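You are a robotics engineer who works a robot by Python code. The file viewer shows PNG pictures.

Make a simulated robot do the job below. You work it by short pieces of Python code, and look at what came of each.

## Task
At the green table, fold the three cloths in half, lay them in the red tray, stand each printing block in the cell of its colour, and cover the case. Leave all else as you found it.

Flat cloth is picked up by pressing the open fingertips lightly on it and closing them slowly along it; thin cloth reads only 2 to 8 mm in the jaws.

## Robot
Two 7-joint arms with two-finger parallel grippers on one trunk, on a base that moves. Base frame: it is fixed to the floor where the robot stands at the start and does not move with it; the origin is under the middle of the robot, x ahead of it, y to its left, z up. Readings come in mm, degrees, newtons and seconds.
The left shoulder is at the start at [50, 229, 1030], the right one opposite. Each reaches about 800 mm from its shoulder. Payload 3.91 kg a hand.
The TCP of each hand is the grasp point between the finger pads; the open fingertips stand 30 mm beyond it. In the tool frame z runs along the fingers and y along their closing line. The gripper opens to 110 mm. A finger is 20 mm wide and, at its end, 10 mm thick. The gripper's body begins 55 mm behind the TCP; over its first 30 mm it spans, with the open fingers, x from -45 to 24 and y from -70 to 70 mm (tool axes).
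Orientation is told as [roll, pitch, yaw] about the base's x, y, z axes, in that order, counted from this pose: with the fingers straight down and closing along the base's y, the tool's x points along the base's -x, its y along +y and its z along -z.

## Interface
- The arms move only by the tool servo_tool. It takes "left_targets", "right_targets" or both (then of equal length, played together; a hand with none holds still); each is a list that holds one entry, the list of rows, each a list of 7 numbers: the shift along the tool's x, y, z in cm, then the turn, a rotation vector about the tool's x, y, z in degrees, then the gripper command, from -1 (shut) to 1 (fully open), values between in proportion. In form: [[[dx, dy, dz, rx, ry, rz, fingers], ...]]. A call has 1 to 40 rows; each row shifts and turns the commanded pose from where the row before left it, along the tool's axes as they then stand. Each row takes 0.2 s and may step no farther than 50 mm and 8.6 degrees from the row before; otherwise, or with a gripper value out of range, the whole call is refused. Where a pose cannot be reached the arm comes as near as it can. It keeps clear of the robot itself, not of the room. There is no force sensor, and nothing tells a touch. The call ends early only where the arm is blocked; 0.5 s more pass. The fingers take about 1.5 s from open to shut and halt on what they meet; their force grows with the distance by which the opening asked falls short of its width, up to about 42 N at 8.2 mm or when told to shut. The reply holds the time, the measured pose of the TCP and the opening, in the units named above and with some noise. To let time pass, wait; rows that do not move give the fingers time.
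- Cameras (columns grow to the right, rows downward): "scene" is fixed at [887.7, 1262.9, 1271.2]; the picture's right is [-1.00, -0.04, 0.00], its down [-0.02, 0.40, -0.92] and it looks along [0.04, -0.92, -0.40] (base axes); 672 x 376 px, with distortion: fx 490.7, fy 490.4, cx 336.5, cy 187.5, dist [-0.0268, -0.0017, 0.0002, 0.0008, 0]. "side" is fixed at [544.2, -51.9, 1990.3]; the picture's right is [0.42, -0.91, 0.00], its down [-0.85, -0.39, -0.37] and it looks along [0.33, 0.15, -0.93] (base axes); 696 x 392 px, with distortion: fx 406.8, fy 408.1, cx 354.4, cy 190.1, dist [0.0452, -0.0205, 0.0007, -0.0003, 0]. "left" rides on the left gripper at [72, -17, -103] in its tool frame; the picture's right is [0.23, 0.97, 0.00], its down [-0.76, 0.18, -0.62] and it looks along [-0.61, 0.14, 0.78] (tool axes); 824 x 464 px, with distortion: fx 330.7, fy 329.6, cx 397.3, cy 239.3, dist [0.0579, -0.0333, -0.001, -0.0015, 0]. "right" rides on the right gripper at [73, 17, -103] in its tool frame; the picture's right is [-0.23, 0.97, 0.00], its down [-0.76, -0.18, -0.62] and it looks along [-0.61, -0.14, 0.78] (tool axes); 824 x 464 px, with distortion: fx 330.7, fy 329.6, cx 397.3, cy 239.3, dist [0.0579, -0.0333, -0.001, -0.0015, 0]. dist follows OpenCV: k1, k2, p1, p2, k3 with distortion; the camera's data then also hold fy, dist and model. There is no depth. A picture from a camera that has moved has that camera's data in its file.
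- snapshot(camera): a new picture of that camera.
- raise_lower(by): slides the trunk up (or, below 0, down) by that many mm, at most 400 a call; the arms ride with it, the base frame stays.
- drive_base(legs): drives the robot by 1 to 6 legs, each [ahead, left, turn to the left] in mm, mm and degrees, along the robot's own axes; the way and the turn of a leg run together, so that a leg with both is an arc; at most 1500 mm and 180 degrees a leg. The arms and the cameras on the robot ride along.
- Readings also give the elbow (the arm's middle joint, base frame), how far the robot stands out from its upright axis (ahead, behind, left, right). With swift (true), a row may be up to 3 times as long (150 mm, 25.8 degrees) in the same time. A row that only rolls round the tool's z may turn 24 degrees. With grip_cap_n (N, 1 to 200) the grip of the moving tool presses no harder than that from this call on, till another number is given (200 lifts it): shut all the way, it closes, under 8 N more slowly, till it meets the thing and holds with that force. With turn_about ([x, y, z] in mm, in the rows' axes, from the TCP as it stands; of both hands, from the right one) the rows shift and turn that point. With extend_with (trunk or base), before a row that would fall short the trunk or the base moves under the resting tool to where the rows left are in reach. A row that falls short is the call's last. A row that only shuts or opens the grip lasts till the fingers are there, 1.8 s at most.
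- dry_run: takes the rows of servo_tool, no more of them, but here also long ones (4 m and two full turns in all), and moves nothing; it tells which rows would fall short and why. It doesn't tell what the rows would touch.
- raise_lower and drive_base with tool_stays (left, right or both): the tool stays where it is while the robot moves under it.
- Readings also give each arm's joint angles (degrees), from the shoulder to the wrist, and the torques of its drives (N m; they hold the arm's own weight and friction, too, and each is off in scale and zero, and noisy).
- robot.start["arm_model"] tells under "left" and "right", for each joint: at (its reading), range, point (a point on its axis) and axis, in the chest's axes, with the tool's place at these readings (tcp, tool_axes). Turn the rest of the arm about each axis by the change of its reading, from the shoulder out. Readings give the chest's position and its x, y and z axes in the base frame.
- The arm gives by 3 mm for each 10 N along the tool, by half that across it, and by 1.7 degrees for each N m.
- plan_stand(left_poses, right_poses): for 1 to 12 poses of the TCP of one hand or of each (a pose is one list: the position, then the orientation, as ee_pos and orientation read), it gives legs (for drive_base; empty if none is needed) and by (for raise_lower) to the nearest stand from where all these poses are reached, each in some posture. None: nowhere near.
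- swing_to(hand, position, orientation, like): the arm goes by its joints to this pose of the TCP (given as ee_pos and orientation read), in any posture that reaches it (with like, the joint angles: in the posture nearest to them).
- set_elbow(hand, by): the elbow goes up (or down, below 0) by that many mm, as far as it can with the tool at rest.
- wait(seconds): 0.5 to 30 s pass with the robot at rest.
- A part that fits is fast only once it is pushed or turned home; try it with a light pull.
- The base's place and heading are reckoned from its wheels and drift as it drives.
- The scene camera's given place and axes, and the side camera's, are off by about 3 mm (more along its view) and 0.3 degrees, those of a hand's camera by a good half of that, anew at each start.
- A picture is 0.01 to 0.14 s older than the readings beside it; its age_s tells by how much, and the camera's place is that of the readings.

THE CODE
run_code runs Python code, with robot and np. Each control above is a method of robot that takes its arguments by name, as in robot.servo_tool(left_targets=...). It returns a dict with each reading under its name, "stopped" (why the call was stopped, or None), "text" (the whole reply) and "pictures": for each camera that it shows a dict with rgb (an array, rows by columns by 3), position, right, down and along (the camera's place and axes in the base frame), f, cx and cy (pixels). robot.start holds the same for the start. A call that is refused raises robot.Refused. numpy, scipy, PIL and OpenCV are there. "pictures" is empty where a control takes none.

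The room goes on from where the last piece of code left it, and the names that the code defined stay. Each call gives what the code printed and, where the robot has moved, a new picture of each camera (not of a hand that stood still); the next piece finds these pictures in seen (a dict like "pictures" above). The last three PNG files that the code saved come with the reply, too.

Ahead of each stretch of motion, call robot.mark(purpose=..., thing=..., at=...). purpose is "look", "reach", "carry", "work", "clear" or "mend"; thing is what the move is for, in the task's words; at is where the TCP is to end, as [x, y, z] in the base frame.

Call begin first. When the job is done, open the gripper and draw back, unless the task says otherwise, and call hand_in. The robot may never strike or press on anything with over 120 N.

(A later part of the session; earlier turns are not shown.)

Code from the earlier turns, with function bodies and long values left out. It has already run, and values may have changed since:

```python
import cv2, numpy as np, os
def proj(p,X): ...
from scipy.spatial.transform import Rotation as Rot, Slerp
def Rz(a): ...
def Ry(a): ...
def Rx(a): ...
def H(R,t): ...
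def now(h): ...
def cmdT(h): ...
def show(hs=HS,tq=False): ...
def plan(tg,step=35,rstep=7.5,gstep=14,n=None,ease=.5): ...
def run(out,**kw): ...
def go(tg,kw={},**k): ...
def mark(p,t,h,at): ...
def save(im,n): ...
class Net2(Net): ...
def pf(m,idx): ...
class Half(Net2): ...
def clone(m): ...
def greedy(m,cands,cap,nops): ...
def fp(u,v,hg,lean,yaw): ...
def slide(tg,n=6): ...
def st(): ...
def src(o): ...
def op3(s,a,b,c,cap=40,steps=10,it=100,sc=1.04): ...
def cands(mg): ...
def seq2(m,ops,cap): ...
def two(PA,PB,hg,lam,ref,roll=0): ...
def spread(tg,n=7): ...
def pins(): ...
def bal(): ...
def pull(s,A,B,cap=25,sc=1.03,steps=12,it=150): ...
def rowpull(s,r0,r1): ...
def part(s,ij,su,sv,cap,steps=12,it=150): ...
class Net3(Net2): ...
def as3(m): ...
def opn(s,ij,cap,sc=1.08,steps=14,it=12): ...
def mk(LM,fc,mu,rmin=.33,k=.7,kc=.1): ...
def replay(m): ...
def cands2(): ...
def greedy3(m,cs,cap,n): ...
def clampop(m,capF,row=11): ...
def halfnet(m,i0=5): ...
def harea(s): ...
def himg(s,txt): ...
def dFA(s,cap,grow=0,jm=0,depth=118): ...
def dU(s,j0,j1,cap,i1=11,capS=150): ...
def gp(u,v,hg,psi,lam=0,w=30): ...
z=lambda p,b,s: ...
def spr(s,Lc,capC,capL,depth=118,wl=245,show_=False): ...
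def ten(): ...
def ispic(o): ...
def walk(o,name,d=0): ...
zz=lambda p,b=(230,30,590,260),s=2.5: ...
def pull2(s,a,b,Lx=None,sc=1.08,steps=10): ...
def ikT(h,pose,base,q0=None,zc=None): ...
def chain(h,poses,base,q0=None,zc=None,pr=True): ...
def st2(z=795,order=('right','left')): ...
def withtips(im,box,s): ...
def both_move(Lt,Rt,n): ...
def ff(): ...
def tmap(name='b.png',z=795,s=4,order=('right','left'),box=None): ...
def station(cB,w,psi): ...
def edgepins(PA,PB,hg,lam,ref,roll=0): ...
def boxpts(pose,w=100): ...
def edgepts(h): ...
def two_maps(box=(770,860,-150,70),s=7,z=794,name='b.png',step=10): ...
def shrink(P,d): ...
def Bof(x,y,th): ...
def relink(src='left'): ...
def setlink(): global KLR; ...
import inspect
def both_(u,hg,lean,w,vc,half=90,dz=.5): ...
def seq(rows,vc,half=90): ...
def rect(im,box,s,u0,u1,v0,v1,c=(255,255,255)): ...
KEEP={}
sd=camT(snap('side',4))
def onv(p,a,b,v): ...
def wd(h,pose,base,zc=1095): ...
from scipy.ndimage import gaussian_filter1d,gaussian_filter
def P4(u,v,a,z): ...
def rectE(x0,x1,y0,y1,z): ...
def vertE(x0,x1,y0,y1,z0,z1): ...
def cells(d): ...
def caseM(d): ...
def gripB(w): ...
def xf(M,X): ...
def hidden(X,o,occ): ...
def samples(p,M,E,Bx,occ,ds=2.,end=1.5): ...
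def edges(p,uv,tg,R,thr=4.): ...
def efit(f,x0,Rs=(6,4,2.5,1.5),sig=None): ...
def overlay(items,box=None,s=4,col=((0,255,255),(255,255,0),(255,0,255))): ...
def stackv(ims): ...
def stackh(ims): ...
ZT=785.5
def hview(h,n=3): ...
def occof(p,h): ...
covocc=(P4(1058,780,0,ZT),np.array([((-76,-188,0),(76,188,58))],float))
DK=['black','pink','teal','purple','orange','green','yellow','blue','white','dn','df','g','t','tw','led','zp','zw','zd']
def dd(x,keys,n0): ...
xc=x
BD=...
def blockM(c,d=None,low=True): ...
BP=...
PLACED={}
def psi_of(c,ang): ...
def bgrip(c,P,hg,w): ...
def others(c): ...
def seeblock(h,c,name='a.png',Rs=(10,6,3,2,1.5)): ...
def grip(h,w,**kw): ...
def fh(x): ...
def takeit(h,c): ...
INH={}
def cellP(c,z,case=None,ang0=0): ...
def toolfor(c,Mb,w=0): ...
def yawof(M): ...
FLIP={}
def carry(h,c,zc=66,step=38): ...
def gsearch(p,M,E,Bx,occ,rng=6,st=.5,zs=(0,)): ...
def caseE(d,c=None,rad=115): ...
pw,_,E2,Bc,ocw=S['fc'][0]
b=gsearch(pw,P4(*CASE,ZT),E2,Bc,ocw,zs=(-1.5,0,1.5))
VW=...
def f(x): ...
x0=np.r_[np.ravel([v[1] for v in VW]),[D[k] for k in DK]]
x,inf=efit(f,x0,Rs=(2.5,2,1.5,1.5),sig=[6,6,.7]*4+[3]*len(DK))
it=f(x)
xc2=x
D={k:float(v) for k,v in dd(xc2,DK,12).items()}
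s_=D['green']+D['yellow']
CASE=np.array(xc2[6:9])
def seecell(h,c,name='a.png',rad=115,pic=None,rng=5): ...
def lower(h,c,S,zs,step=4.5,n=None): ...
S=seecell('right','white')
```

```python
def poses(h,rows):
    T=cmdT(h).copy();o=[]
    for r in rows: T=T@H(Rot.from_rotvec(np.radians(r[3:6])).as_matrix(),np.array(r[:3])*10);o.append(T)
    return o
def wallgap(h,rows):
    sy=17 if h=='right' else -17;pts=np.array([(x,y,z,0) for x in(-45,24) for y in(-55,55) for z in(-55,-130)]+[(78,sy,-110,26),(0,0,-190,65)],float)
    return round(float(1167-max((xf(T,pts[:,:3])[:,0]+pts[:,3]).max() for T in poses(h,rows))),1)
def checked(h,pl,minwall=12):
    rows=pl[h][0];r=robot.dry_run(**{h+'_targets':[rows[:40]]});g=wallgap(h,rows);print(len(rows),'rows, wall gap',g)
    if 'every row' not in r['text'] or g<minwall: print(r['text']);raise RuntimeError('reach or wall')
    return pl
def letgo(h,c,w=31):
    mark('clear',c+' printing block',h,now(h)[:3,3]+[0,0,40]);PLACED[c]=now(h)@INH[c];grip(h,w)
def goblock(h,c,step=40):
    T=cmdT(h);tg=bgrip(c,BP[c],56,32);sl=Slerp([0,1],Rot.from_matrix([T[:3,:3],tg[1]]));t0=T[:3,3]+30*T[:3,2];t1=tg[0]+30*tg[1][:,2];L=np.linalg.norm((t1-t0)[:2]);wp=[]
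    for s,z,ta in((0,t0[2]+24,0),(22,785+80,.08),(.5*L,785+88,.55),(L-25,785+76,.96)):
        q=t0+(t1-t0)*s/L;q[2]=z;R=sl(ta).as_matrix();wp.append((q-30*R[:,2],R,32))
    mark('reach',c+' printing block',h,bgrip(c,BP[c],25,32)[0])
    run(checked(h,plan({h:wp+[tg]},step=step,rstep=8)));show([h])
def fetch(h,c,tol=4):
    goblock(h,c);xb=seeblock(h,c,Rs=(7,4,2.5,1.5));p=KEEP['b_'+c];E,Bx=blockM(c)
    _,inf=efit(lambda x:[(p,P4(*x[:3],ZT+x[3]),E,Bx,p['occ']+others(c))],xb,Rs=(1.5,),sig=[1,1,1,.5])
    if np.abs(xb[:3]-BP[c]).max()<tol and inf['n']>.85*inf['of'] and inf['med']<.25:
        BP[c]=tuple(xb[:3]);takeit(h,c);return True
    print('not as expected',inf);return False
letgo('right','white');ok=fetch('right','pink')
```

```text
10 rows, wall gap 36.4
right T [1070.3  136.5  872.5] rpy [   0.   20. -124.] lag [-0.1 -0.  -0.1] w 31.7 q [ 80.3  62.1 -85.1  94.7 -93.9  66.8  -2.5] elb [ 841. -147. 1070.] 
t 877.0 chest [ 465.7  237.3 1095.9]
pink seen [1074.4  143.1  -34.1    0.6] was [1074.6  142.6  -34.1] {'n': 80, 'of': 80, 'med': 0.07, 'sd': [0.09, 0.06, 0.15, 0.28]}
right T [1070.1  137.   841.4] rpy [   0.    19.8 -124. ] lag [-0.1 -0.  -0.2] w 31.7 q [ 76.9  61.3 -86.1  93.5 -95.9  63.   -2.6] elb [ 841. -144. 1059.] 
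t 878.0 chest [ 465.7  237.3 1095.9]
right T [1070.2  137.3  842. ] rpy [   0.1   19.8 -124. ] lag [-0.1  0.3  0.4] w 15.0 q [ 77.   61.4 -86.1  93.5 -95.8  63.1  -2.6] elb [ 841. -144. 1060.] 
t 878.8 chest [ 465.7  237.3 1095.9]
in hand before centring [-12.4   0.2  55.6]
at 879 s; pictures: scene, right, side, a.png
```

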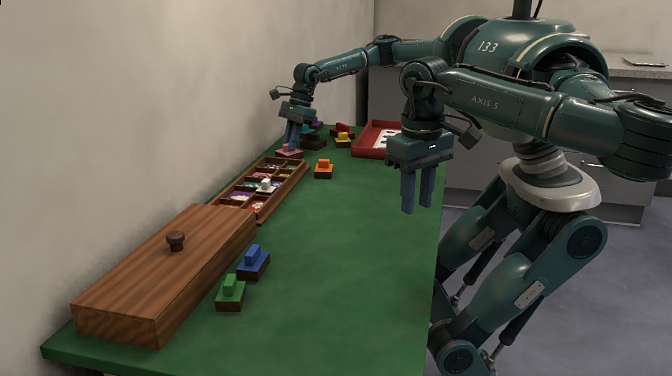

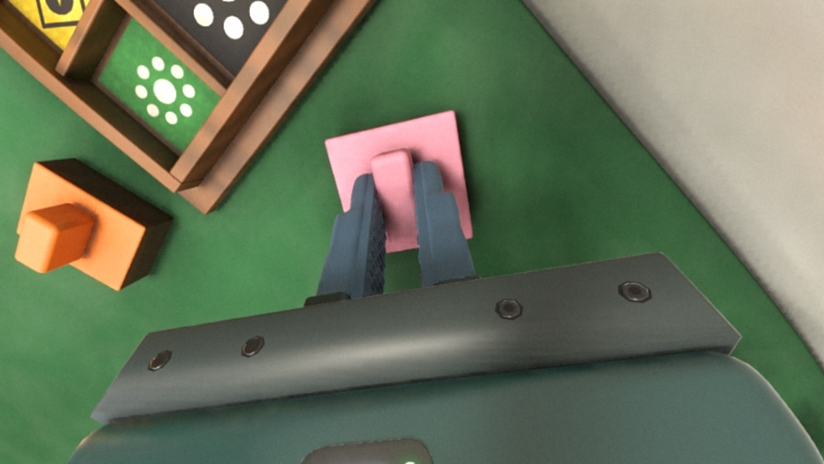

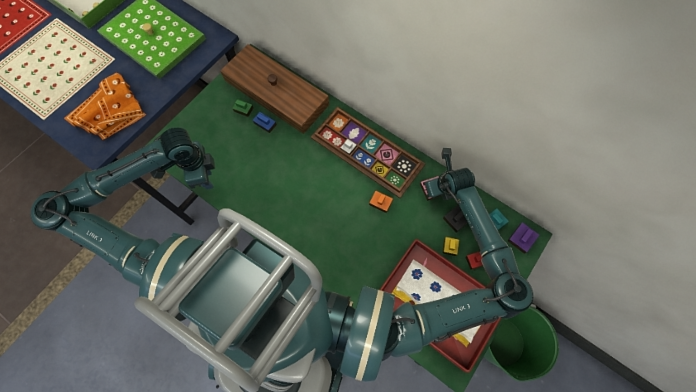

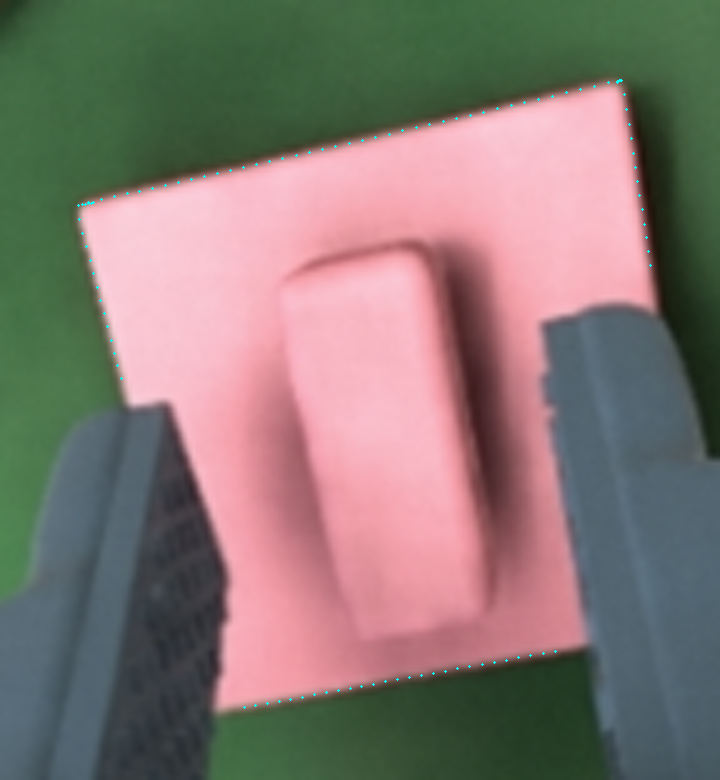

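```python
def carry(h,c,zc=66,step=40,zh=34):
    M0=now(h)@INH[c];a0=yawof(M0);ps=psi_of(c,BP[c][2]);a1=a0+(-90+CASE[2]-ps)
    FLIP[c]=180*round(a1/180);Mc=cellP(c,zh,ang0=FLIP[c]);a1=FLIP[c]+CASE[2];p0,p1=M0[:3,3],Mc[:3,3];L=np.linalg.norm((p1-p0)[:2]);wp=[]
    for s,z,ta in((0,24,0),(12,zc-14,.04),(50,zc,.2),(L-40,zc,.9),(L-6,zc-9,1),(L,zh,1)):
        q=p0+(p1-p0)*s/L;wp.append(toolfor(c,P4(q[0],q[1],a0+(a1-a0)*ta,ZT+z)))
    mark('carry',c+' printing block',h,toolfor(c,cellP(c,D['zp'],ang0=FLIP[c]))[0])
    run(checked(h,plan({h:wp},step=step,rstep=8)));show([h])
c='pink';carry('right',c);S=seecell('right',c)
```

```text
8 rows, wall gap 19.5
right T [1082.1  320.2  875.8] rpy [  0.4  19.9 -89.8] lag [-0.8  0.6 -0.2] w 15.0 q [ 82.1  30.  -83.5  66.6 -86.6  72.7 -34.4] elb [ 902.   13. 1059.] 
t 880.9 chest [ 465.7  237.4 1095.5]
block in hand corr [ 0.2 -0.   0.1  0.3  0.   0. ] 69 69 0.08
search [4.8, 0.5, 0.5, 0.0] [4.3, 0.5, -2.0, 0.0] cell corr [0.4 0.6 0.  0.1] 971 975 0.29
block over cell by [-0.8  0.1 23.6] turn 0.18 tilt [-0.3 -0.1]
at 881 s; pictures: scene, right, side, a.png
```

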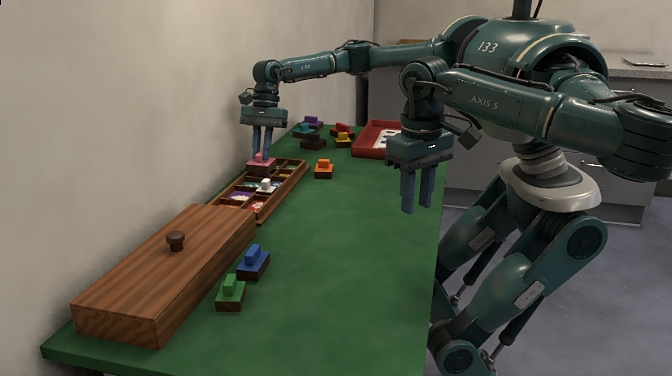

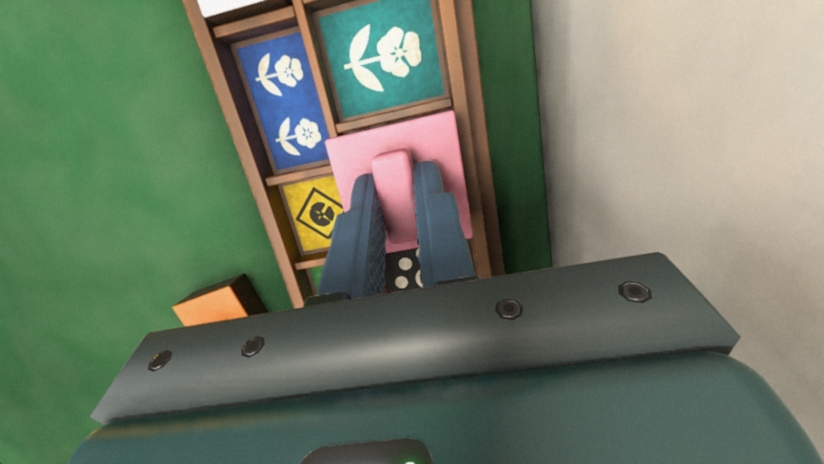

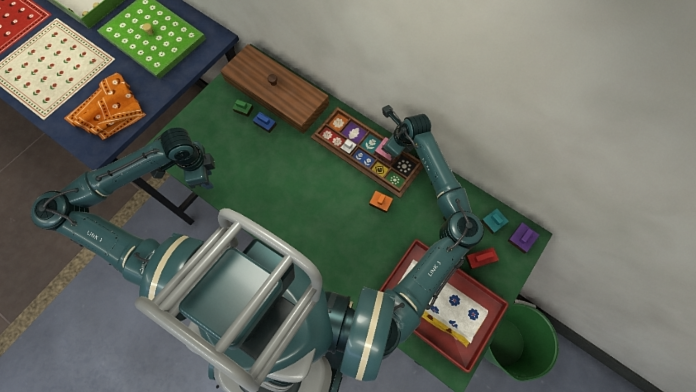

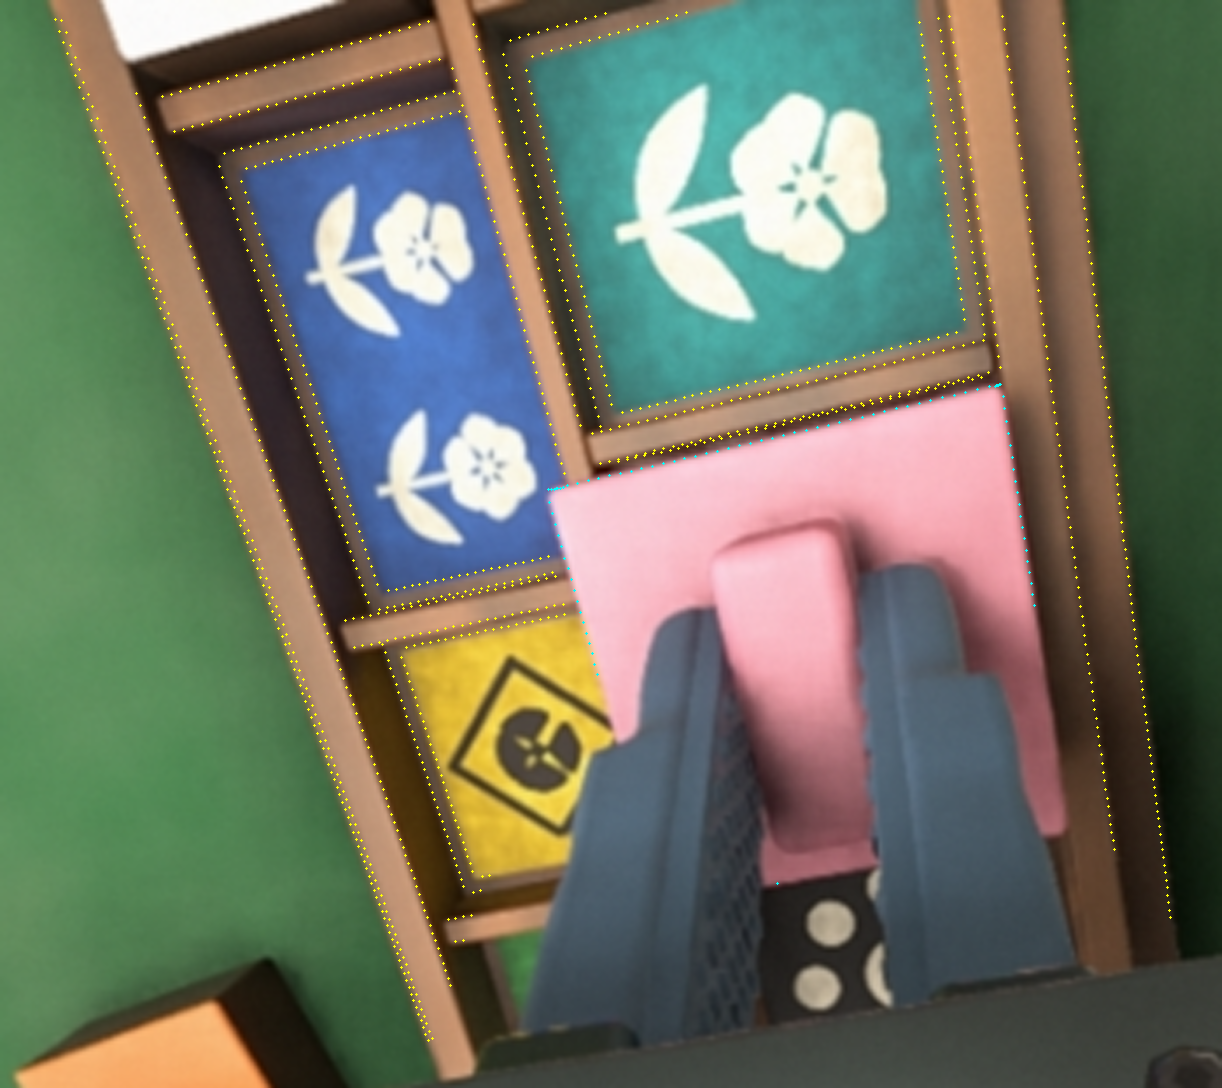

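```python
s_=D['pink']+D['black'];D['pink']=57.9;D['black']=s_-57.9;BD['black']['b']=61.7;BD['teal']['b']=52;BD['yellow']['b']=46.3;BD['blue']['b']=67;BD['white']['b']=36.5;BD['orange']['b']=46.3
def dims(c,p,P):
    def f(x):
        d=dict(BD[c]);d.update(a=x[3],b=x[4]);E,Bx=blockM(c,d);return [(p,P4(*x[:3],ZT),E,Bx,p['occ']+others(c))]
    x,inf=efit(f,np.r_[P[:3],BD[c]['a'],BD[c]['b']],Rs=(3,2,1.5),sig=[5,5,5,3,3]);print(c,'size',x[3:].round(1),'sd',inf['sd'][3:],'label',round(D[c],1));return x
def setdown(h,c,S):
    rel=lower(h,c,S,[20,0],step=5.5)
    if abs(rel[2,3])>2.5: raise RuntimeError('did not go in')
S=seecell('right','pink',pic=KEEP['c_pink'],name='b.png',rng=3)
setdown('right','pink',S);letgo('right','pink');ok=fetch('right','black');dims('black',KEEP['b_black'],BP['black'])
```

```text
block in hand corr [ 0.2 -0.   0.1  0.3  0.   0. ] 69 69 0.08
search [4.8, 0.5, 0.5, 0.0] [4.3, 0.5, -2.0, 0.0] cell corr [0.4 0.6 0.  0.1] 973 976 0.28
block over cell by [-0.8 -0.8 23.6] turn 0.19 tilt [-0.3 -0.1]
right T [1082.6  321.5  852.4] rpy [  0.5  19.9 -89.9] lag [-0.5  0.4  0.2] w 15.0 q [ 79.9  29.3 -84.1  65.3 -87.4  70.4 -35.2] elb [ 902.   16. 1048.] 
t 882.1 chest [ 465.7  237.3 1095.5]
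by joints: block over cell [-0.1  0.5  0.2] 0.05
13 rows, wall gap 18.8
right T [1034.8   29.1  870.5] rpy [  0.2   0.1 -14.4] lag [-0.7  0.6 -0.5] w 30.8 q [  82.7   69.5  -87.    95.1  -92.7   86.3 -118.8] elb [ 815. -177. 1080.] 
t 886.1 chest [ 465.7  237.4 1095.6]
black seen [1037.3   28.4   75.3   -3.4] was [1035.4   28.5   75.6] {'n': 118, 'of': 121, 'med': 0.33, 'sd': [0.13, 0.13, 0.26, 0.49]}
not as expected {'n': 114, 'of': 121, 'med': 0.32, 'sd': [0.11, 0.1, 0.25, 0.26]}
black size [58.7 61.8] sd [0.14, 0.27] label 59.4
at 886 s; pictures: scene, right, side, b.png, a.png
```

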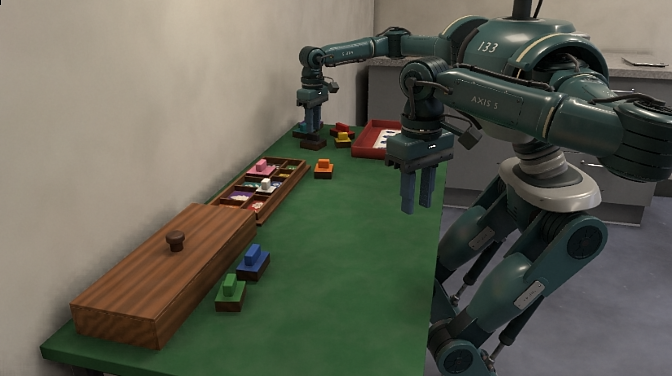

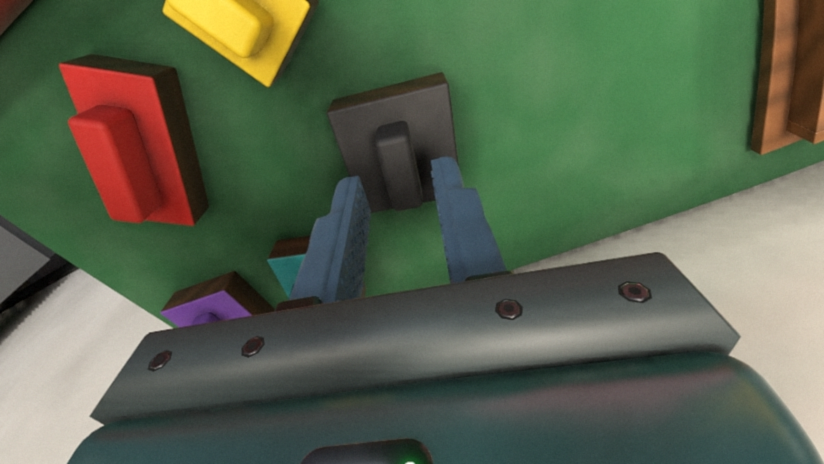

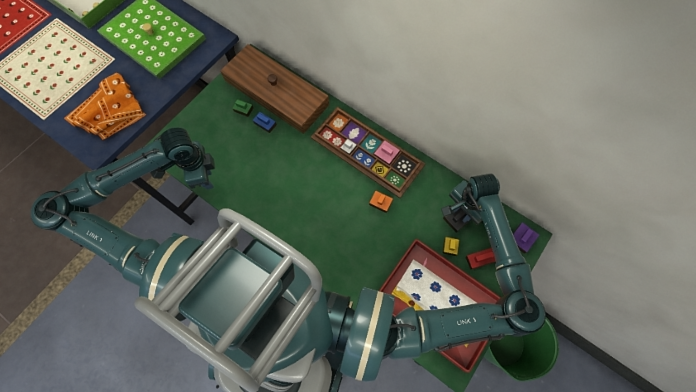

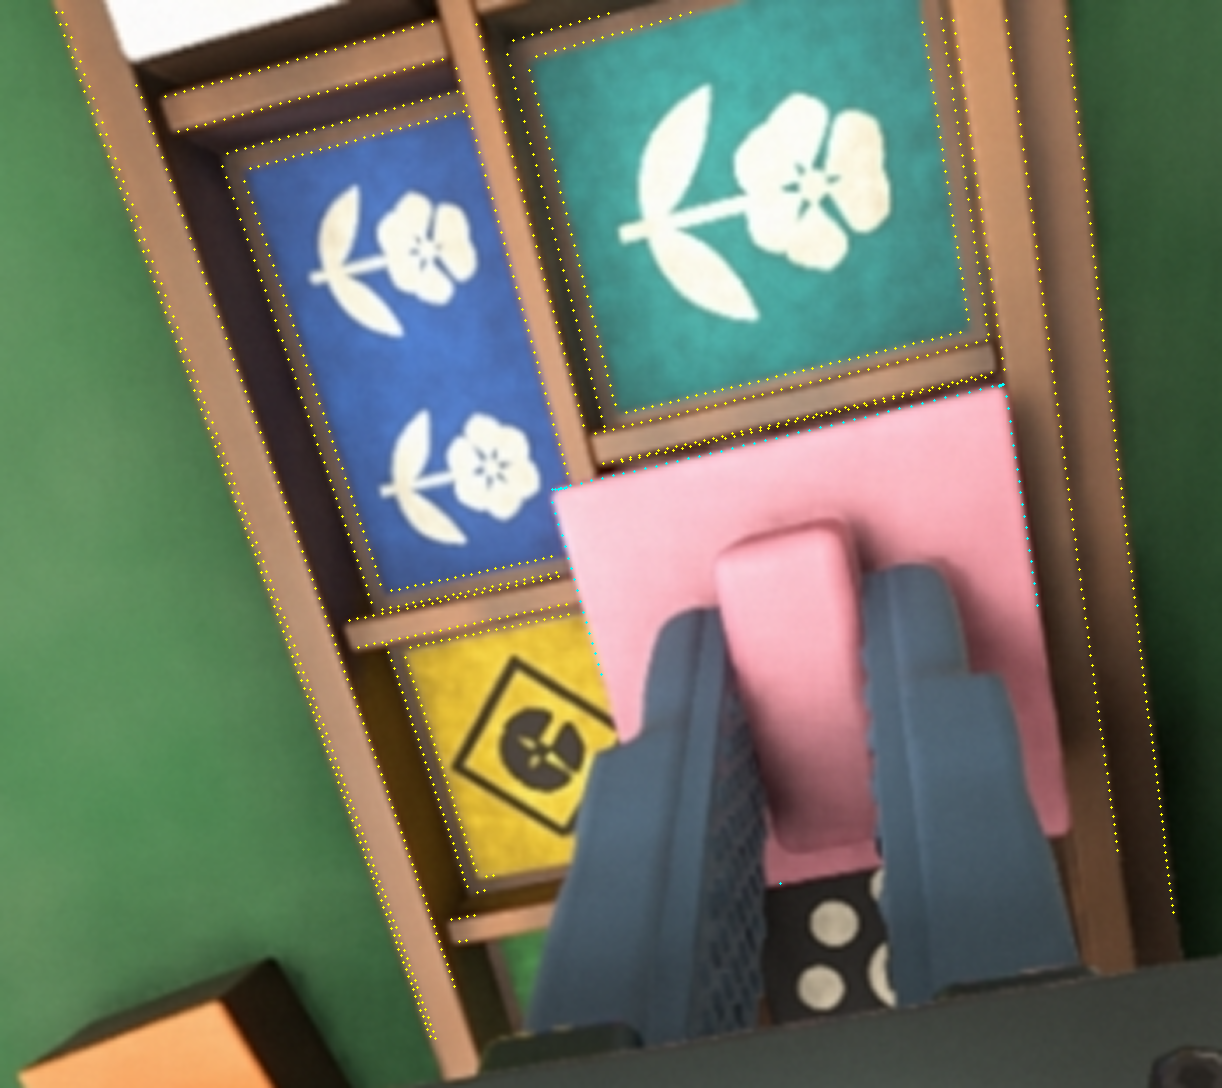

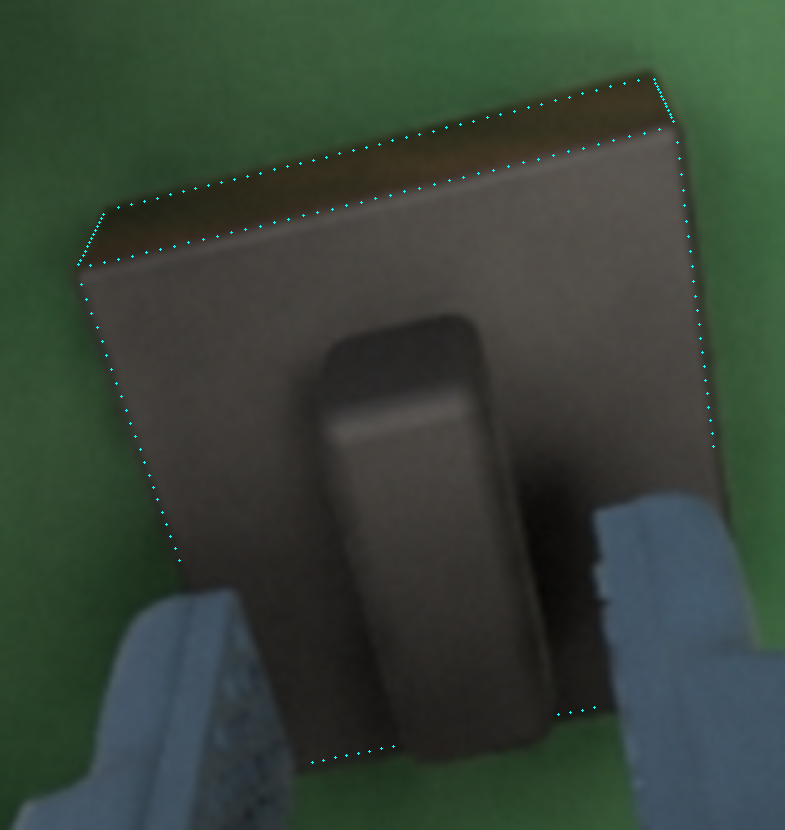

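```python
GAM=1.
def edges(p,uv,tg,R,thr=4.):
    nr=np.stack([-tg[:,1],tg[:,0]],1);s=np.arange(-R-2,R+2.01,.25);pr=0;I=(p['rgb'].astype(np.float32)/255)**GAM
    for k in(-1,0,1):
        q=(uv[:,None]+s[None,:,None]*nr[:,None]+k*tg[:,None]).astype(np.float32);pr=pr+cv2.remap(I,q[...,0],q[...,1],cv2.INTER_CUBIC)/3
    pr=np.clip(pr,1e-5,None);gg=np.linalg.norm(gaussian_filter1d(255*pr**(1/GAM),2.5,axis=1,order=1),axis=2)*4
    g=np.linalg.norm(gaussian_filter1d(pr,2.5,axis=1,order=1),axis=2)
    lm=np.zeros_like(g,bool);lm[:,1:-1]=(g[:,1:-1]>=g[:,:-2])&(g[:,1:-1]>g[:,2:]);sc_=np.where(lm&(np.abs(s)<=R)&(gg>thr),np.sqrt(gg)*np.exp(-.5*(s/(R*.6))**2),0);j=sc_.argmax(1);ok=sc_.max(1)>0;j=np.clip(j,1,len(s)-2);r=np.arange(len(j))
    a,b,c=g[r,j-1],g[r,j],g[r,j+1];off=s[j]+.25*.5*(a-c)/np.where(np.abs(a-2*b+c)<1e-9,-1,a-2*b+c)
    return ok,uv+off[:,None]*nr,nr,np.minimum(gg[r,j]/20,1)**.5
PL0=dict(PLACED);PLACED.clear()
for GAM in(1.,2.2):
    print('gamma',GAM)
    for c,k in(('white','b_white'),('pink','b_pink'),('black','b_black'),('red','b_black'),('yellow','b_black')): print('   ',dims(c,KEEP[k],BP[c])[:3].round(1))
PLACED.update(PL0)
```

```text
gamma 1.0
white size [39.5 36. ] sd [0.25, 0.16] label 34.5
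    [931.2 147.1  14.9]
pink size [60.2 60.2] sd [0.16, 0.11] label 57.9
    [1074.3  143.   -34.1]
black size [58.7 61.8] sd [0.14, 0.27] label 59.4
    [1036.5   28.9   75.3]
red size [40.5 87.3] sd [0.17, 0.33] label 82.4
    [972.1 -93.5  53.6]
yellow size [39.8 46.2] sd [1.84, 1.8] label 44.4
    [946.7  -2.  -65.7]
gamma 2.2
white size [39.5 35.7] sd [0.24, 0.16] label 34.5
    [931.4 147.2  14.9]
pink size [59.8 59.9] sd [0.16, 0.11] label 57.9
    [1074.2  143.1  -34.1]
black size [58.6 62.3] sd [0.13, 0.22] label 59.4
    [1036.4   29.    75.6]
red size [40.  86.8] sd [0.2, 0.28] label 82.4
    [972.  -93.4  53.6]
yellow size [39.8 45.9] sd [1.83, 0.23] label 44.4
    [948.1   0.8 -65.6]
at 886 s; pictures: none, as the robot has not moved
```

```python
GAM=1.;BD['black'].update(a=58.8,b=61.8);BP['black']=(1036.5,28.9,75.4);BP['red']=(972,-93.4,53.7);BP['yellow']=(948,-.5,-65.5)
c='black';takeit('right',c);carry('right',c);S=seecell('right',c)
```

```text
right T [1036.2   29.1  839.7] rpy [  0.1   0.1 -14.4] lag [-0.3  0.2 -0.3] w 30.8 q [  81.6   68.7  -91.1   93.8  -93.5   81.2 -118.9] elb [ 819. -173. 1076.] 
t 887.0 chest [ 465.6  237.3 1095.6]
right T [1036.    29.   839.8] rpy [  0.1   0.  -14.4] lag [-0.5  0.1 -0.2] w 15.0 q [  81.6   68.7  -91.    93.8  -93.6   81.3 -118.9] elb [ 819. -173. 1076.] 
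t 887.8 chest [ 465.6  237.3 1095.6]
in hand before centring [-0.5 -0.1 54.3]
14 rows, wall gap 19.5
right T [1082.8  260.2  873.2] rpy [  0.1   0.  -90. ] lag [ 0.   0.7 -0.6] w 15.0 q [ 85.5  29.3 -88.1  65.5 -93.5  87.9 -32.6] elb [ 904.   18. 1075.] 
t 891.0 chest [ 465.8  237.4 1096.4]
block in hand corr [ 0.2  0.2  0.1 -0.8  2.8 -0. ] 97 107 0.08
search [4.82, 0.5, -0.5, 0.0] [4.12, 0.5, -4.0, 0.0] cell corr [ 0.6 -0.4 -0.1  0.8] 580 582 0.29
block over cell by [-0.5  1.3 21.4] turn 0.26 tilt [-0.  -2.8]
at 891 s; pictures: scene, right, side, a.png
```

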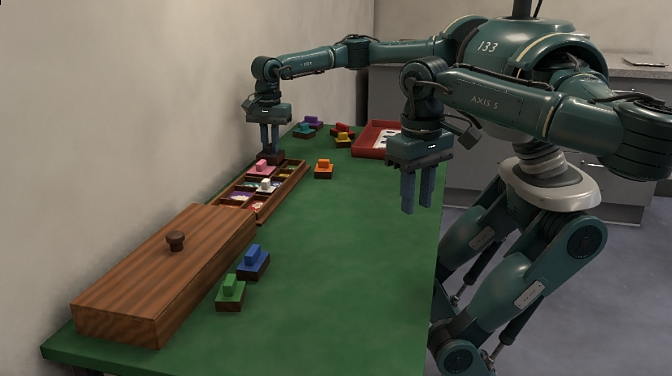

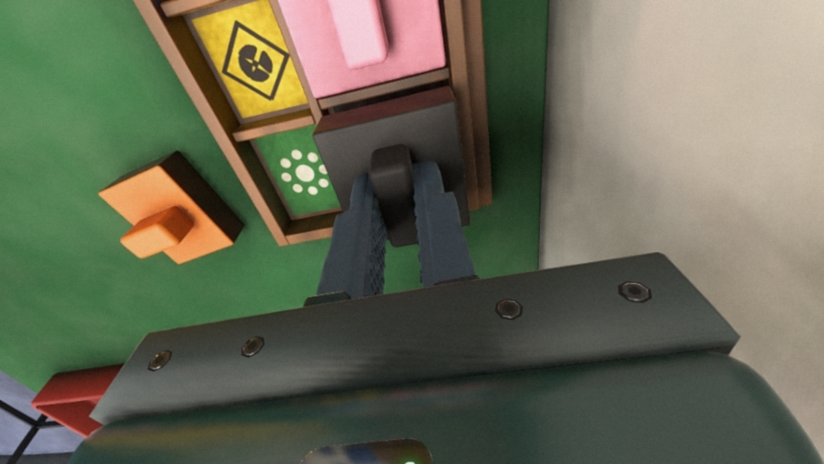

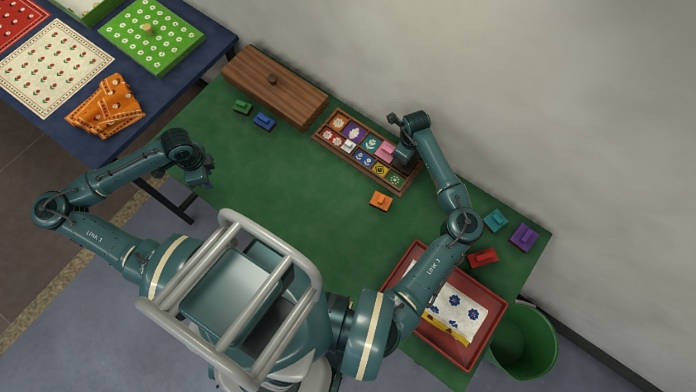

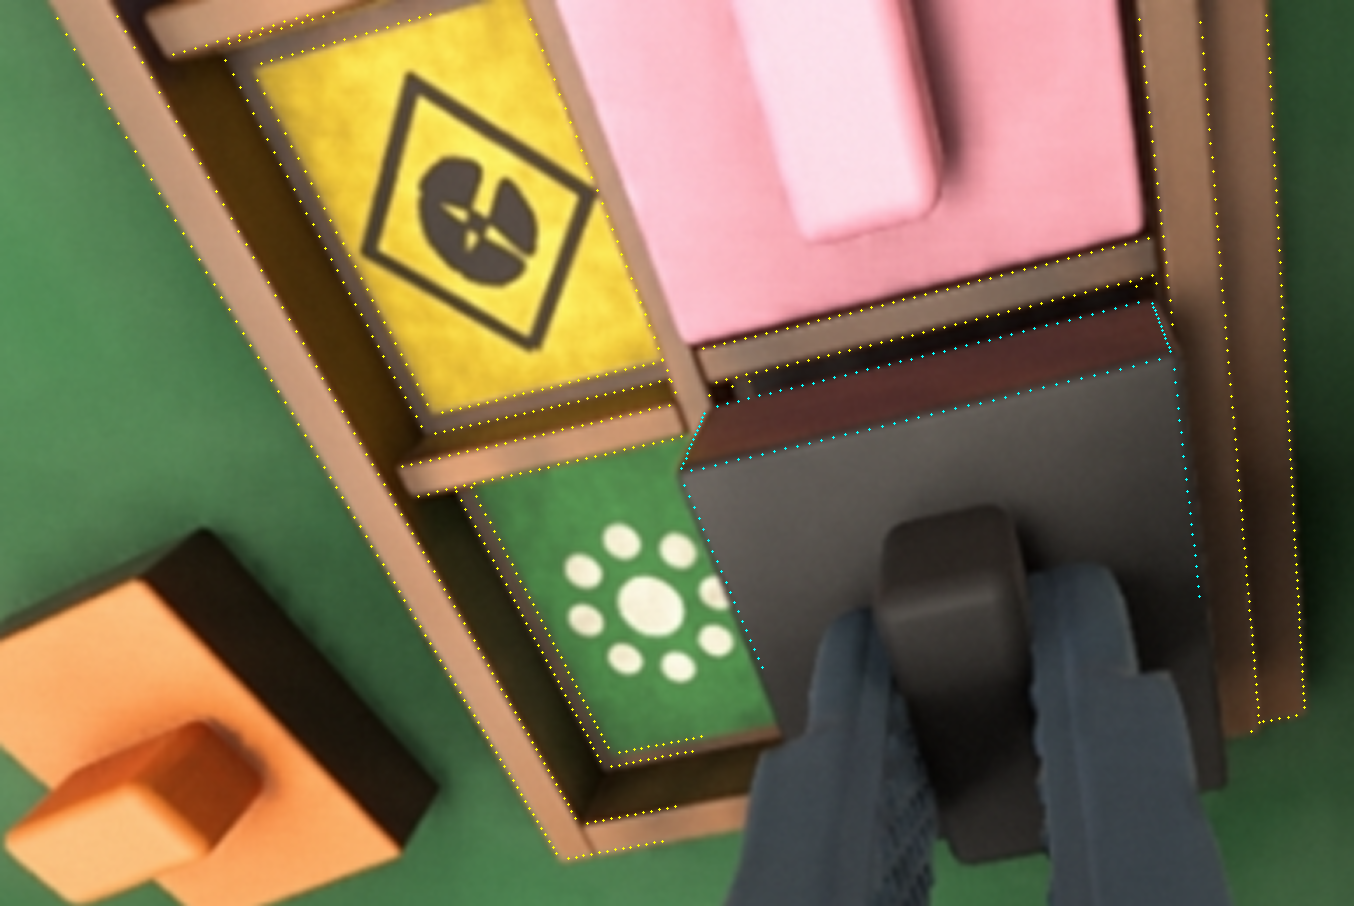

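```python
c='black';E,Bx=blockM(c)
for k,M0 in(('b_black',P4(*BP[c],ZT)),('c_black',KEEP['c_black']['tool']@INH[c])):
    p=KEEP[k];fb=lambda x:[(p,M0@H(Rz(x[2])@Rx(x[4])@Ry(x[5]),np.array([x[0],x[1],x[3]])),E,Bx,p['occ'])]
    for sg in([2,3,2,.5,.7,.3],[2,3,2,.05,.02,.02]):
        x,inf=efit(fb,np.zeros(6),Rs=(3,2,1.5,1.5),sig=sg);print(k,x.round(2),inf['n'],inf['med'])
save(overlay(fb(x),box=(295,70,490,260),s=8),'a.png');print(FLIP,yawof(M0))
```

```text
b_black [ 0.2  0.5  0.2 -0.   1.3 -0.1] 119 0.13
b_black [-0.  -0.  -0.1 -0.   0.  -0. ] 119 0.3
c_black [ 0.2  0.2  0.1 -0.8  2.8 -0. ] 97 0.08
c_black [ 0.2 -0.   0.2 -0.   0.  -0. ] 81 0.12
{'white': 0, 'pink': 0, 'black': 0} -0.02078588317574704
at 891 s; pictures: a.png
```

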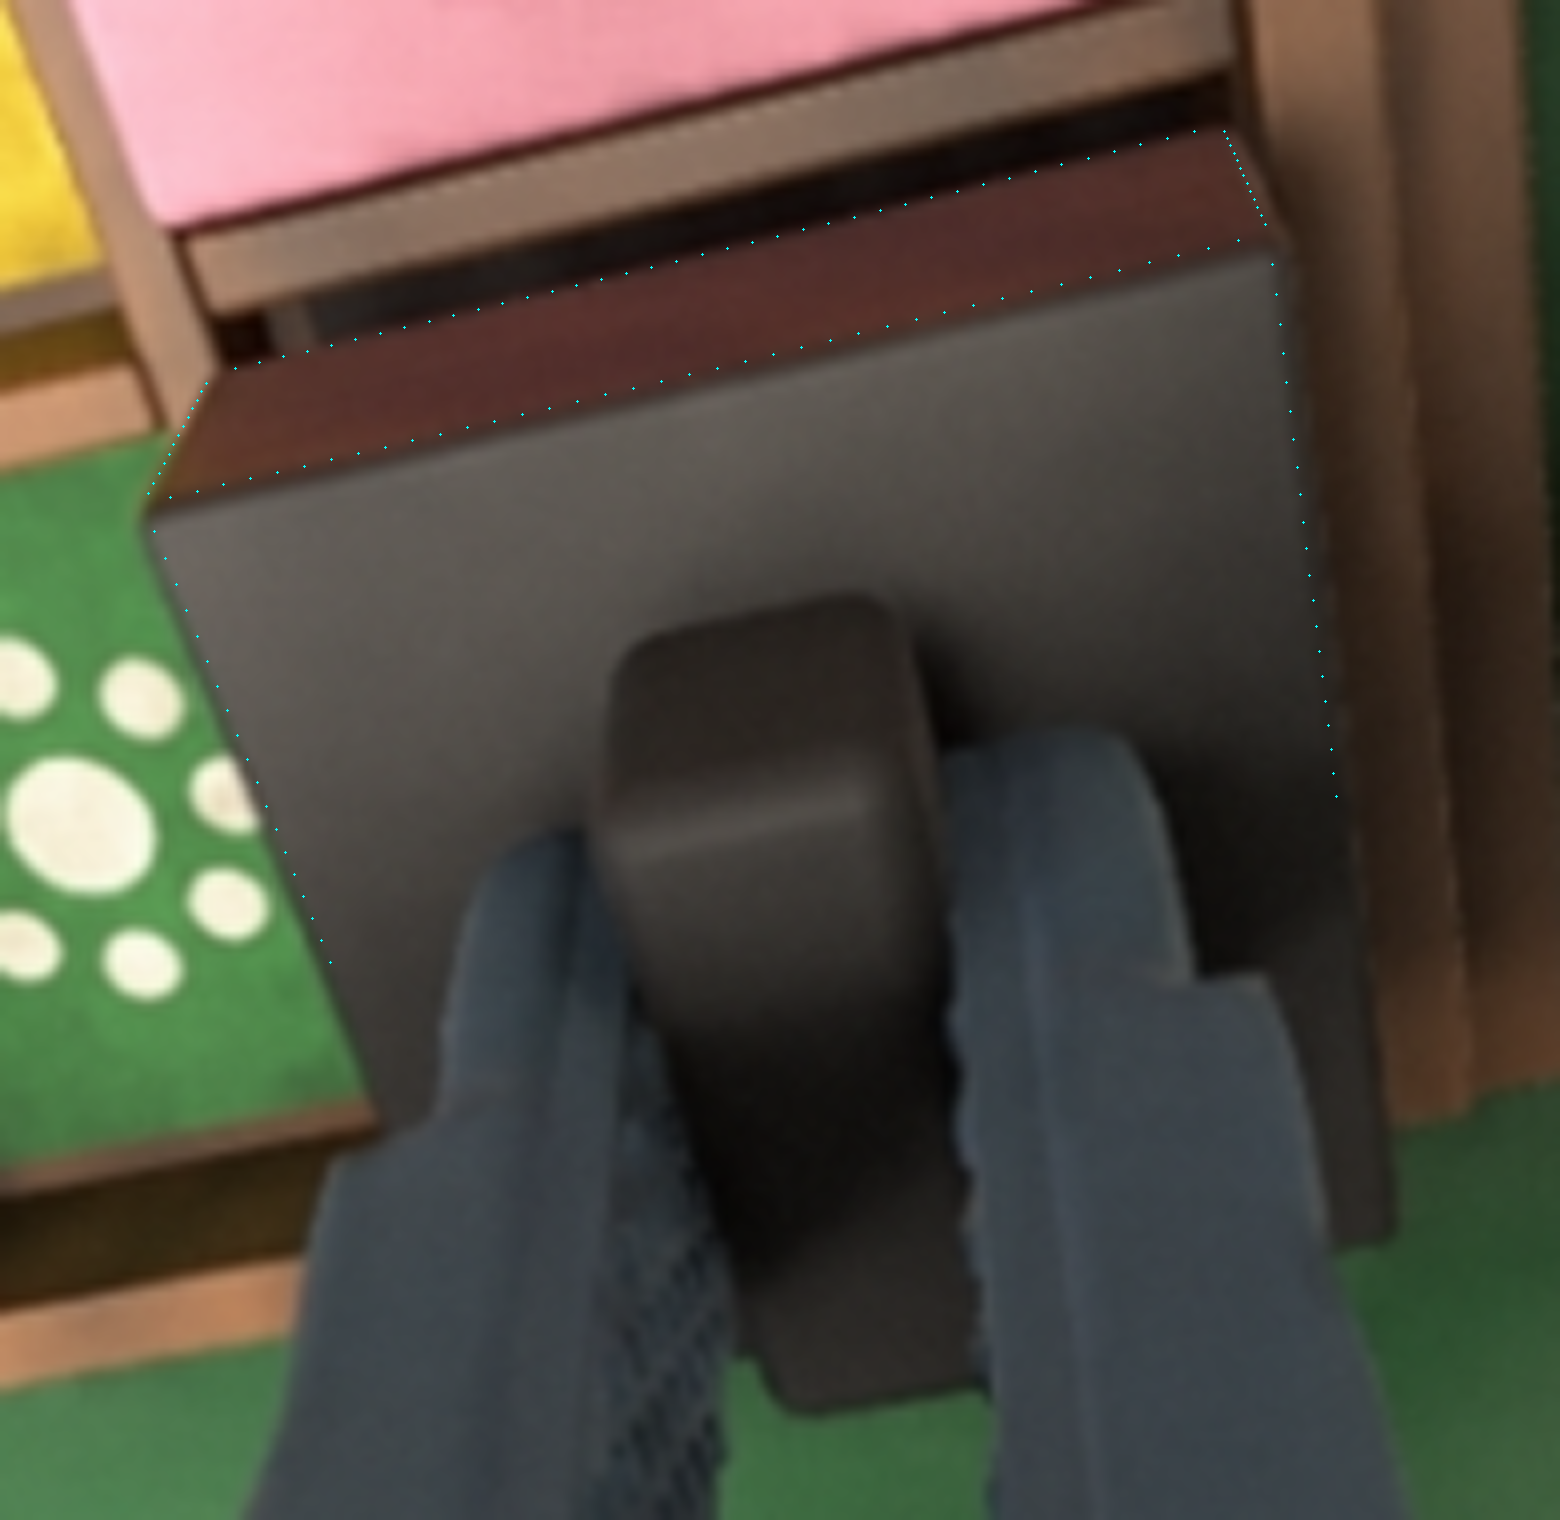

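```python
print('far corner model',proj(KEEP['c_black'],xf(fb(x)[0][1],np.array([[29.4,-30.9,20]]))),'seen (469,224.6)')
S['inh']=np.linalg.inv(KEEP['c_black']['tool'])@fb(x)[0][1]
setdown('right','black',S);letgo('right','black');ok=fetch('right','yellow');dims('yellow',KEEP['b_yellow'],BP['yellow'])
```

```text
far corner model [[468.2 223.2]] seen (469,224.6)
right T [1082.9  259.5  851.1] rpy [  0.1   0.  -90.4] lag [-0.4  0.3  0.2] w 15.0 q [ 83.4  29.  -88.8  64.8 -94.5  85.8 -32.4] elb [ 903.   20. 1065.] 
t 892.3 chest [ 465.7  237.3 1096.4]
by joints: block over cell [-0.3  0.3  0.2] -0.06
12 rows, wall gap 19.1
right T [943.4  -1.2 872.5] rpy [  -0.1   10.1 -155.5] lag [-1.1  0.9  0.3] w 30.8 q [ 77.6  91.3 -85.3 123.2 -98.9  74.6  29.8] elb [ 720. -243. 1095.] 
t 896.1 chest [ 465.6  237.3 1096.4]
yellow seen [948.8  -1.4 -65.8  -0.1] was [948.   -0.5 -65.5] {'n': 95, 'of': 99, 'med': 0.09, 'sd': [0.09, 0.06, 0.2, 0.36]}
right T [944.2  -2.2 841. ] rpy [   0.    10.  -155.9] lag [-1.2  0.7 -0.2] w 30.8 q [  74.    90.2  -87.8  121.9 -102.6   69.6   31.1] elb [ 725. -241. 1092.] 
t 897.2 chest [ 465.6  237.3 1096.4]
right T [944.2  -2.2 841. ] rpy [   0.    10.  -155.9] lag [-1.2  0.7 -0.2] w 14.7 q [  73.9   90.2  -87.8  121.9 -102.7   69.6   31.2] elb [ 725. -241. 1092.] 
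t 897.9 chest [ 465.6  237.3 1096.4]
in hand before centring [-5.1  1.1 55.5]
yellow size [40.  46.1] sd [0.13, 0.18] label 44.4
at 898 s; pictures: scene, right, side, a.png
```

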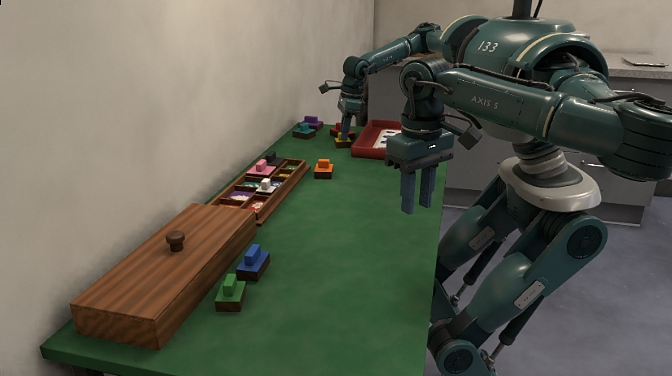

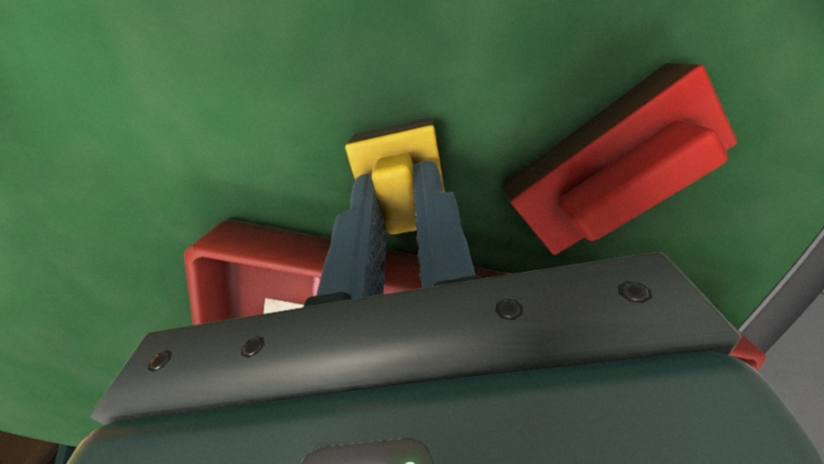

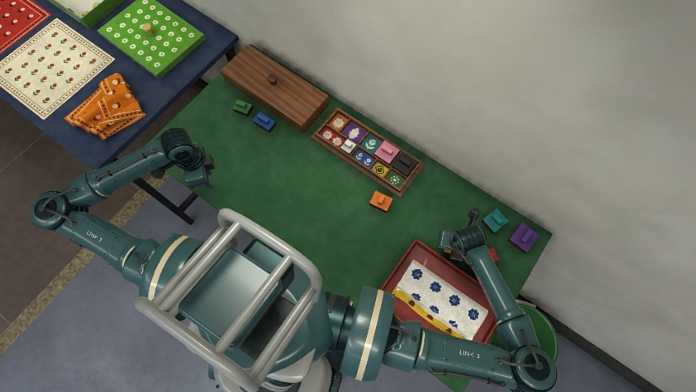

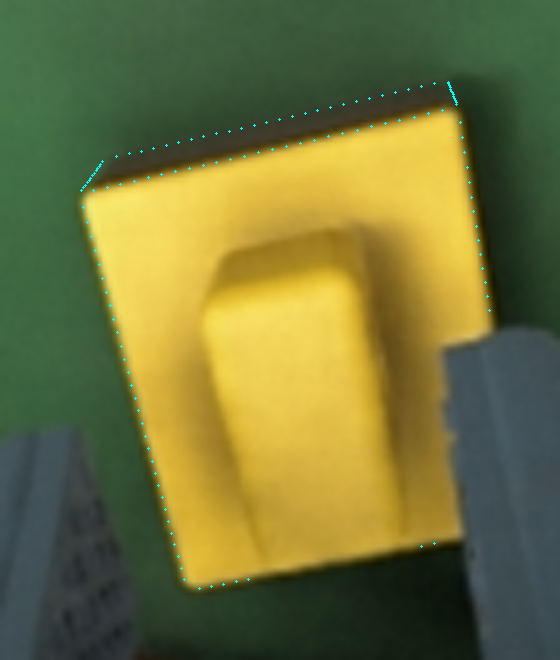

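```python
src=inspect.getsource(seecell).replace('sig=[2,3,2,.5,.7,.3]','sig=[2,3,2,.2,.1,.1]');exec(src)
c='yellow';carry('right',c);S=seecell('right',c)
```

```text
12 rows, wall gap 77.0
right T [1024.1  310.8  874.9] rpy [  0.1  10.3 -90. ] lag [-0.9  0.5 -0.1] w 14.7 q [ 83.4  32.2 -86.1  81.1 -92.1  79.8 -20.4] elb [ 901.    2. 1066.] 
t 900.8 chest [ 465.6  237.2 1096.2]
block in hand corr [ 0.4 -0.1 -0.1  0.   0.  -0. ] 76 77 0.15
search [4.22, 1.0, 0.0, 0.0] [3.95, 1.0, -4.5, 0.0] cell corr [ 0.8 -0.2  0.  -0.1] 700 701 0.32
block over cell by [-1.2  0.8 23.7] turn -0.06 tilt [-0.1 -0.3]
at 901 s; pictures: scene, right, side, a.png
```

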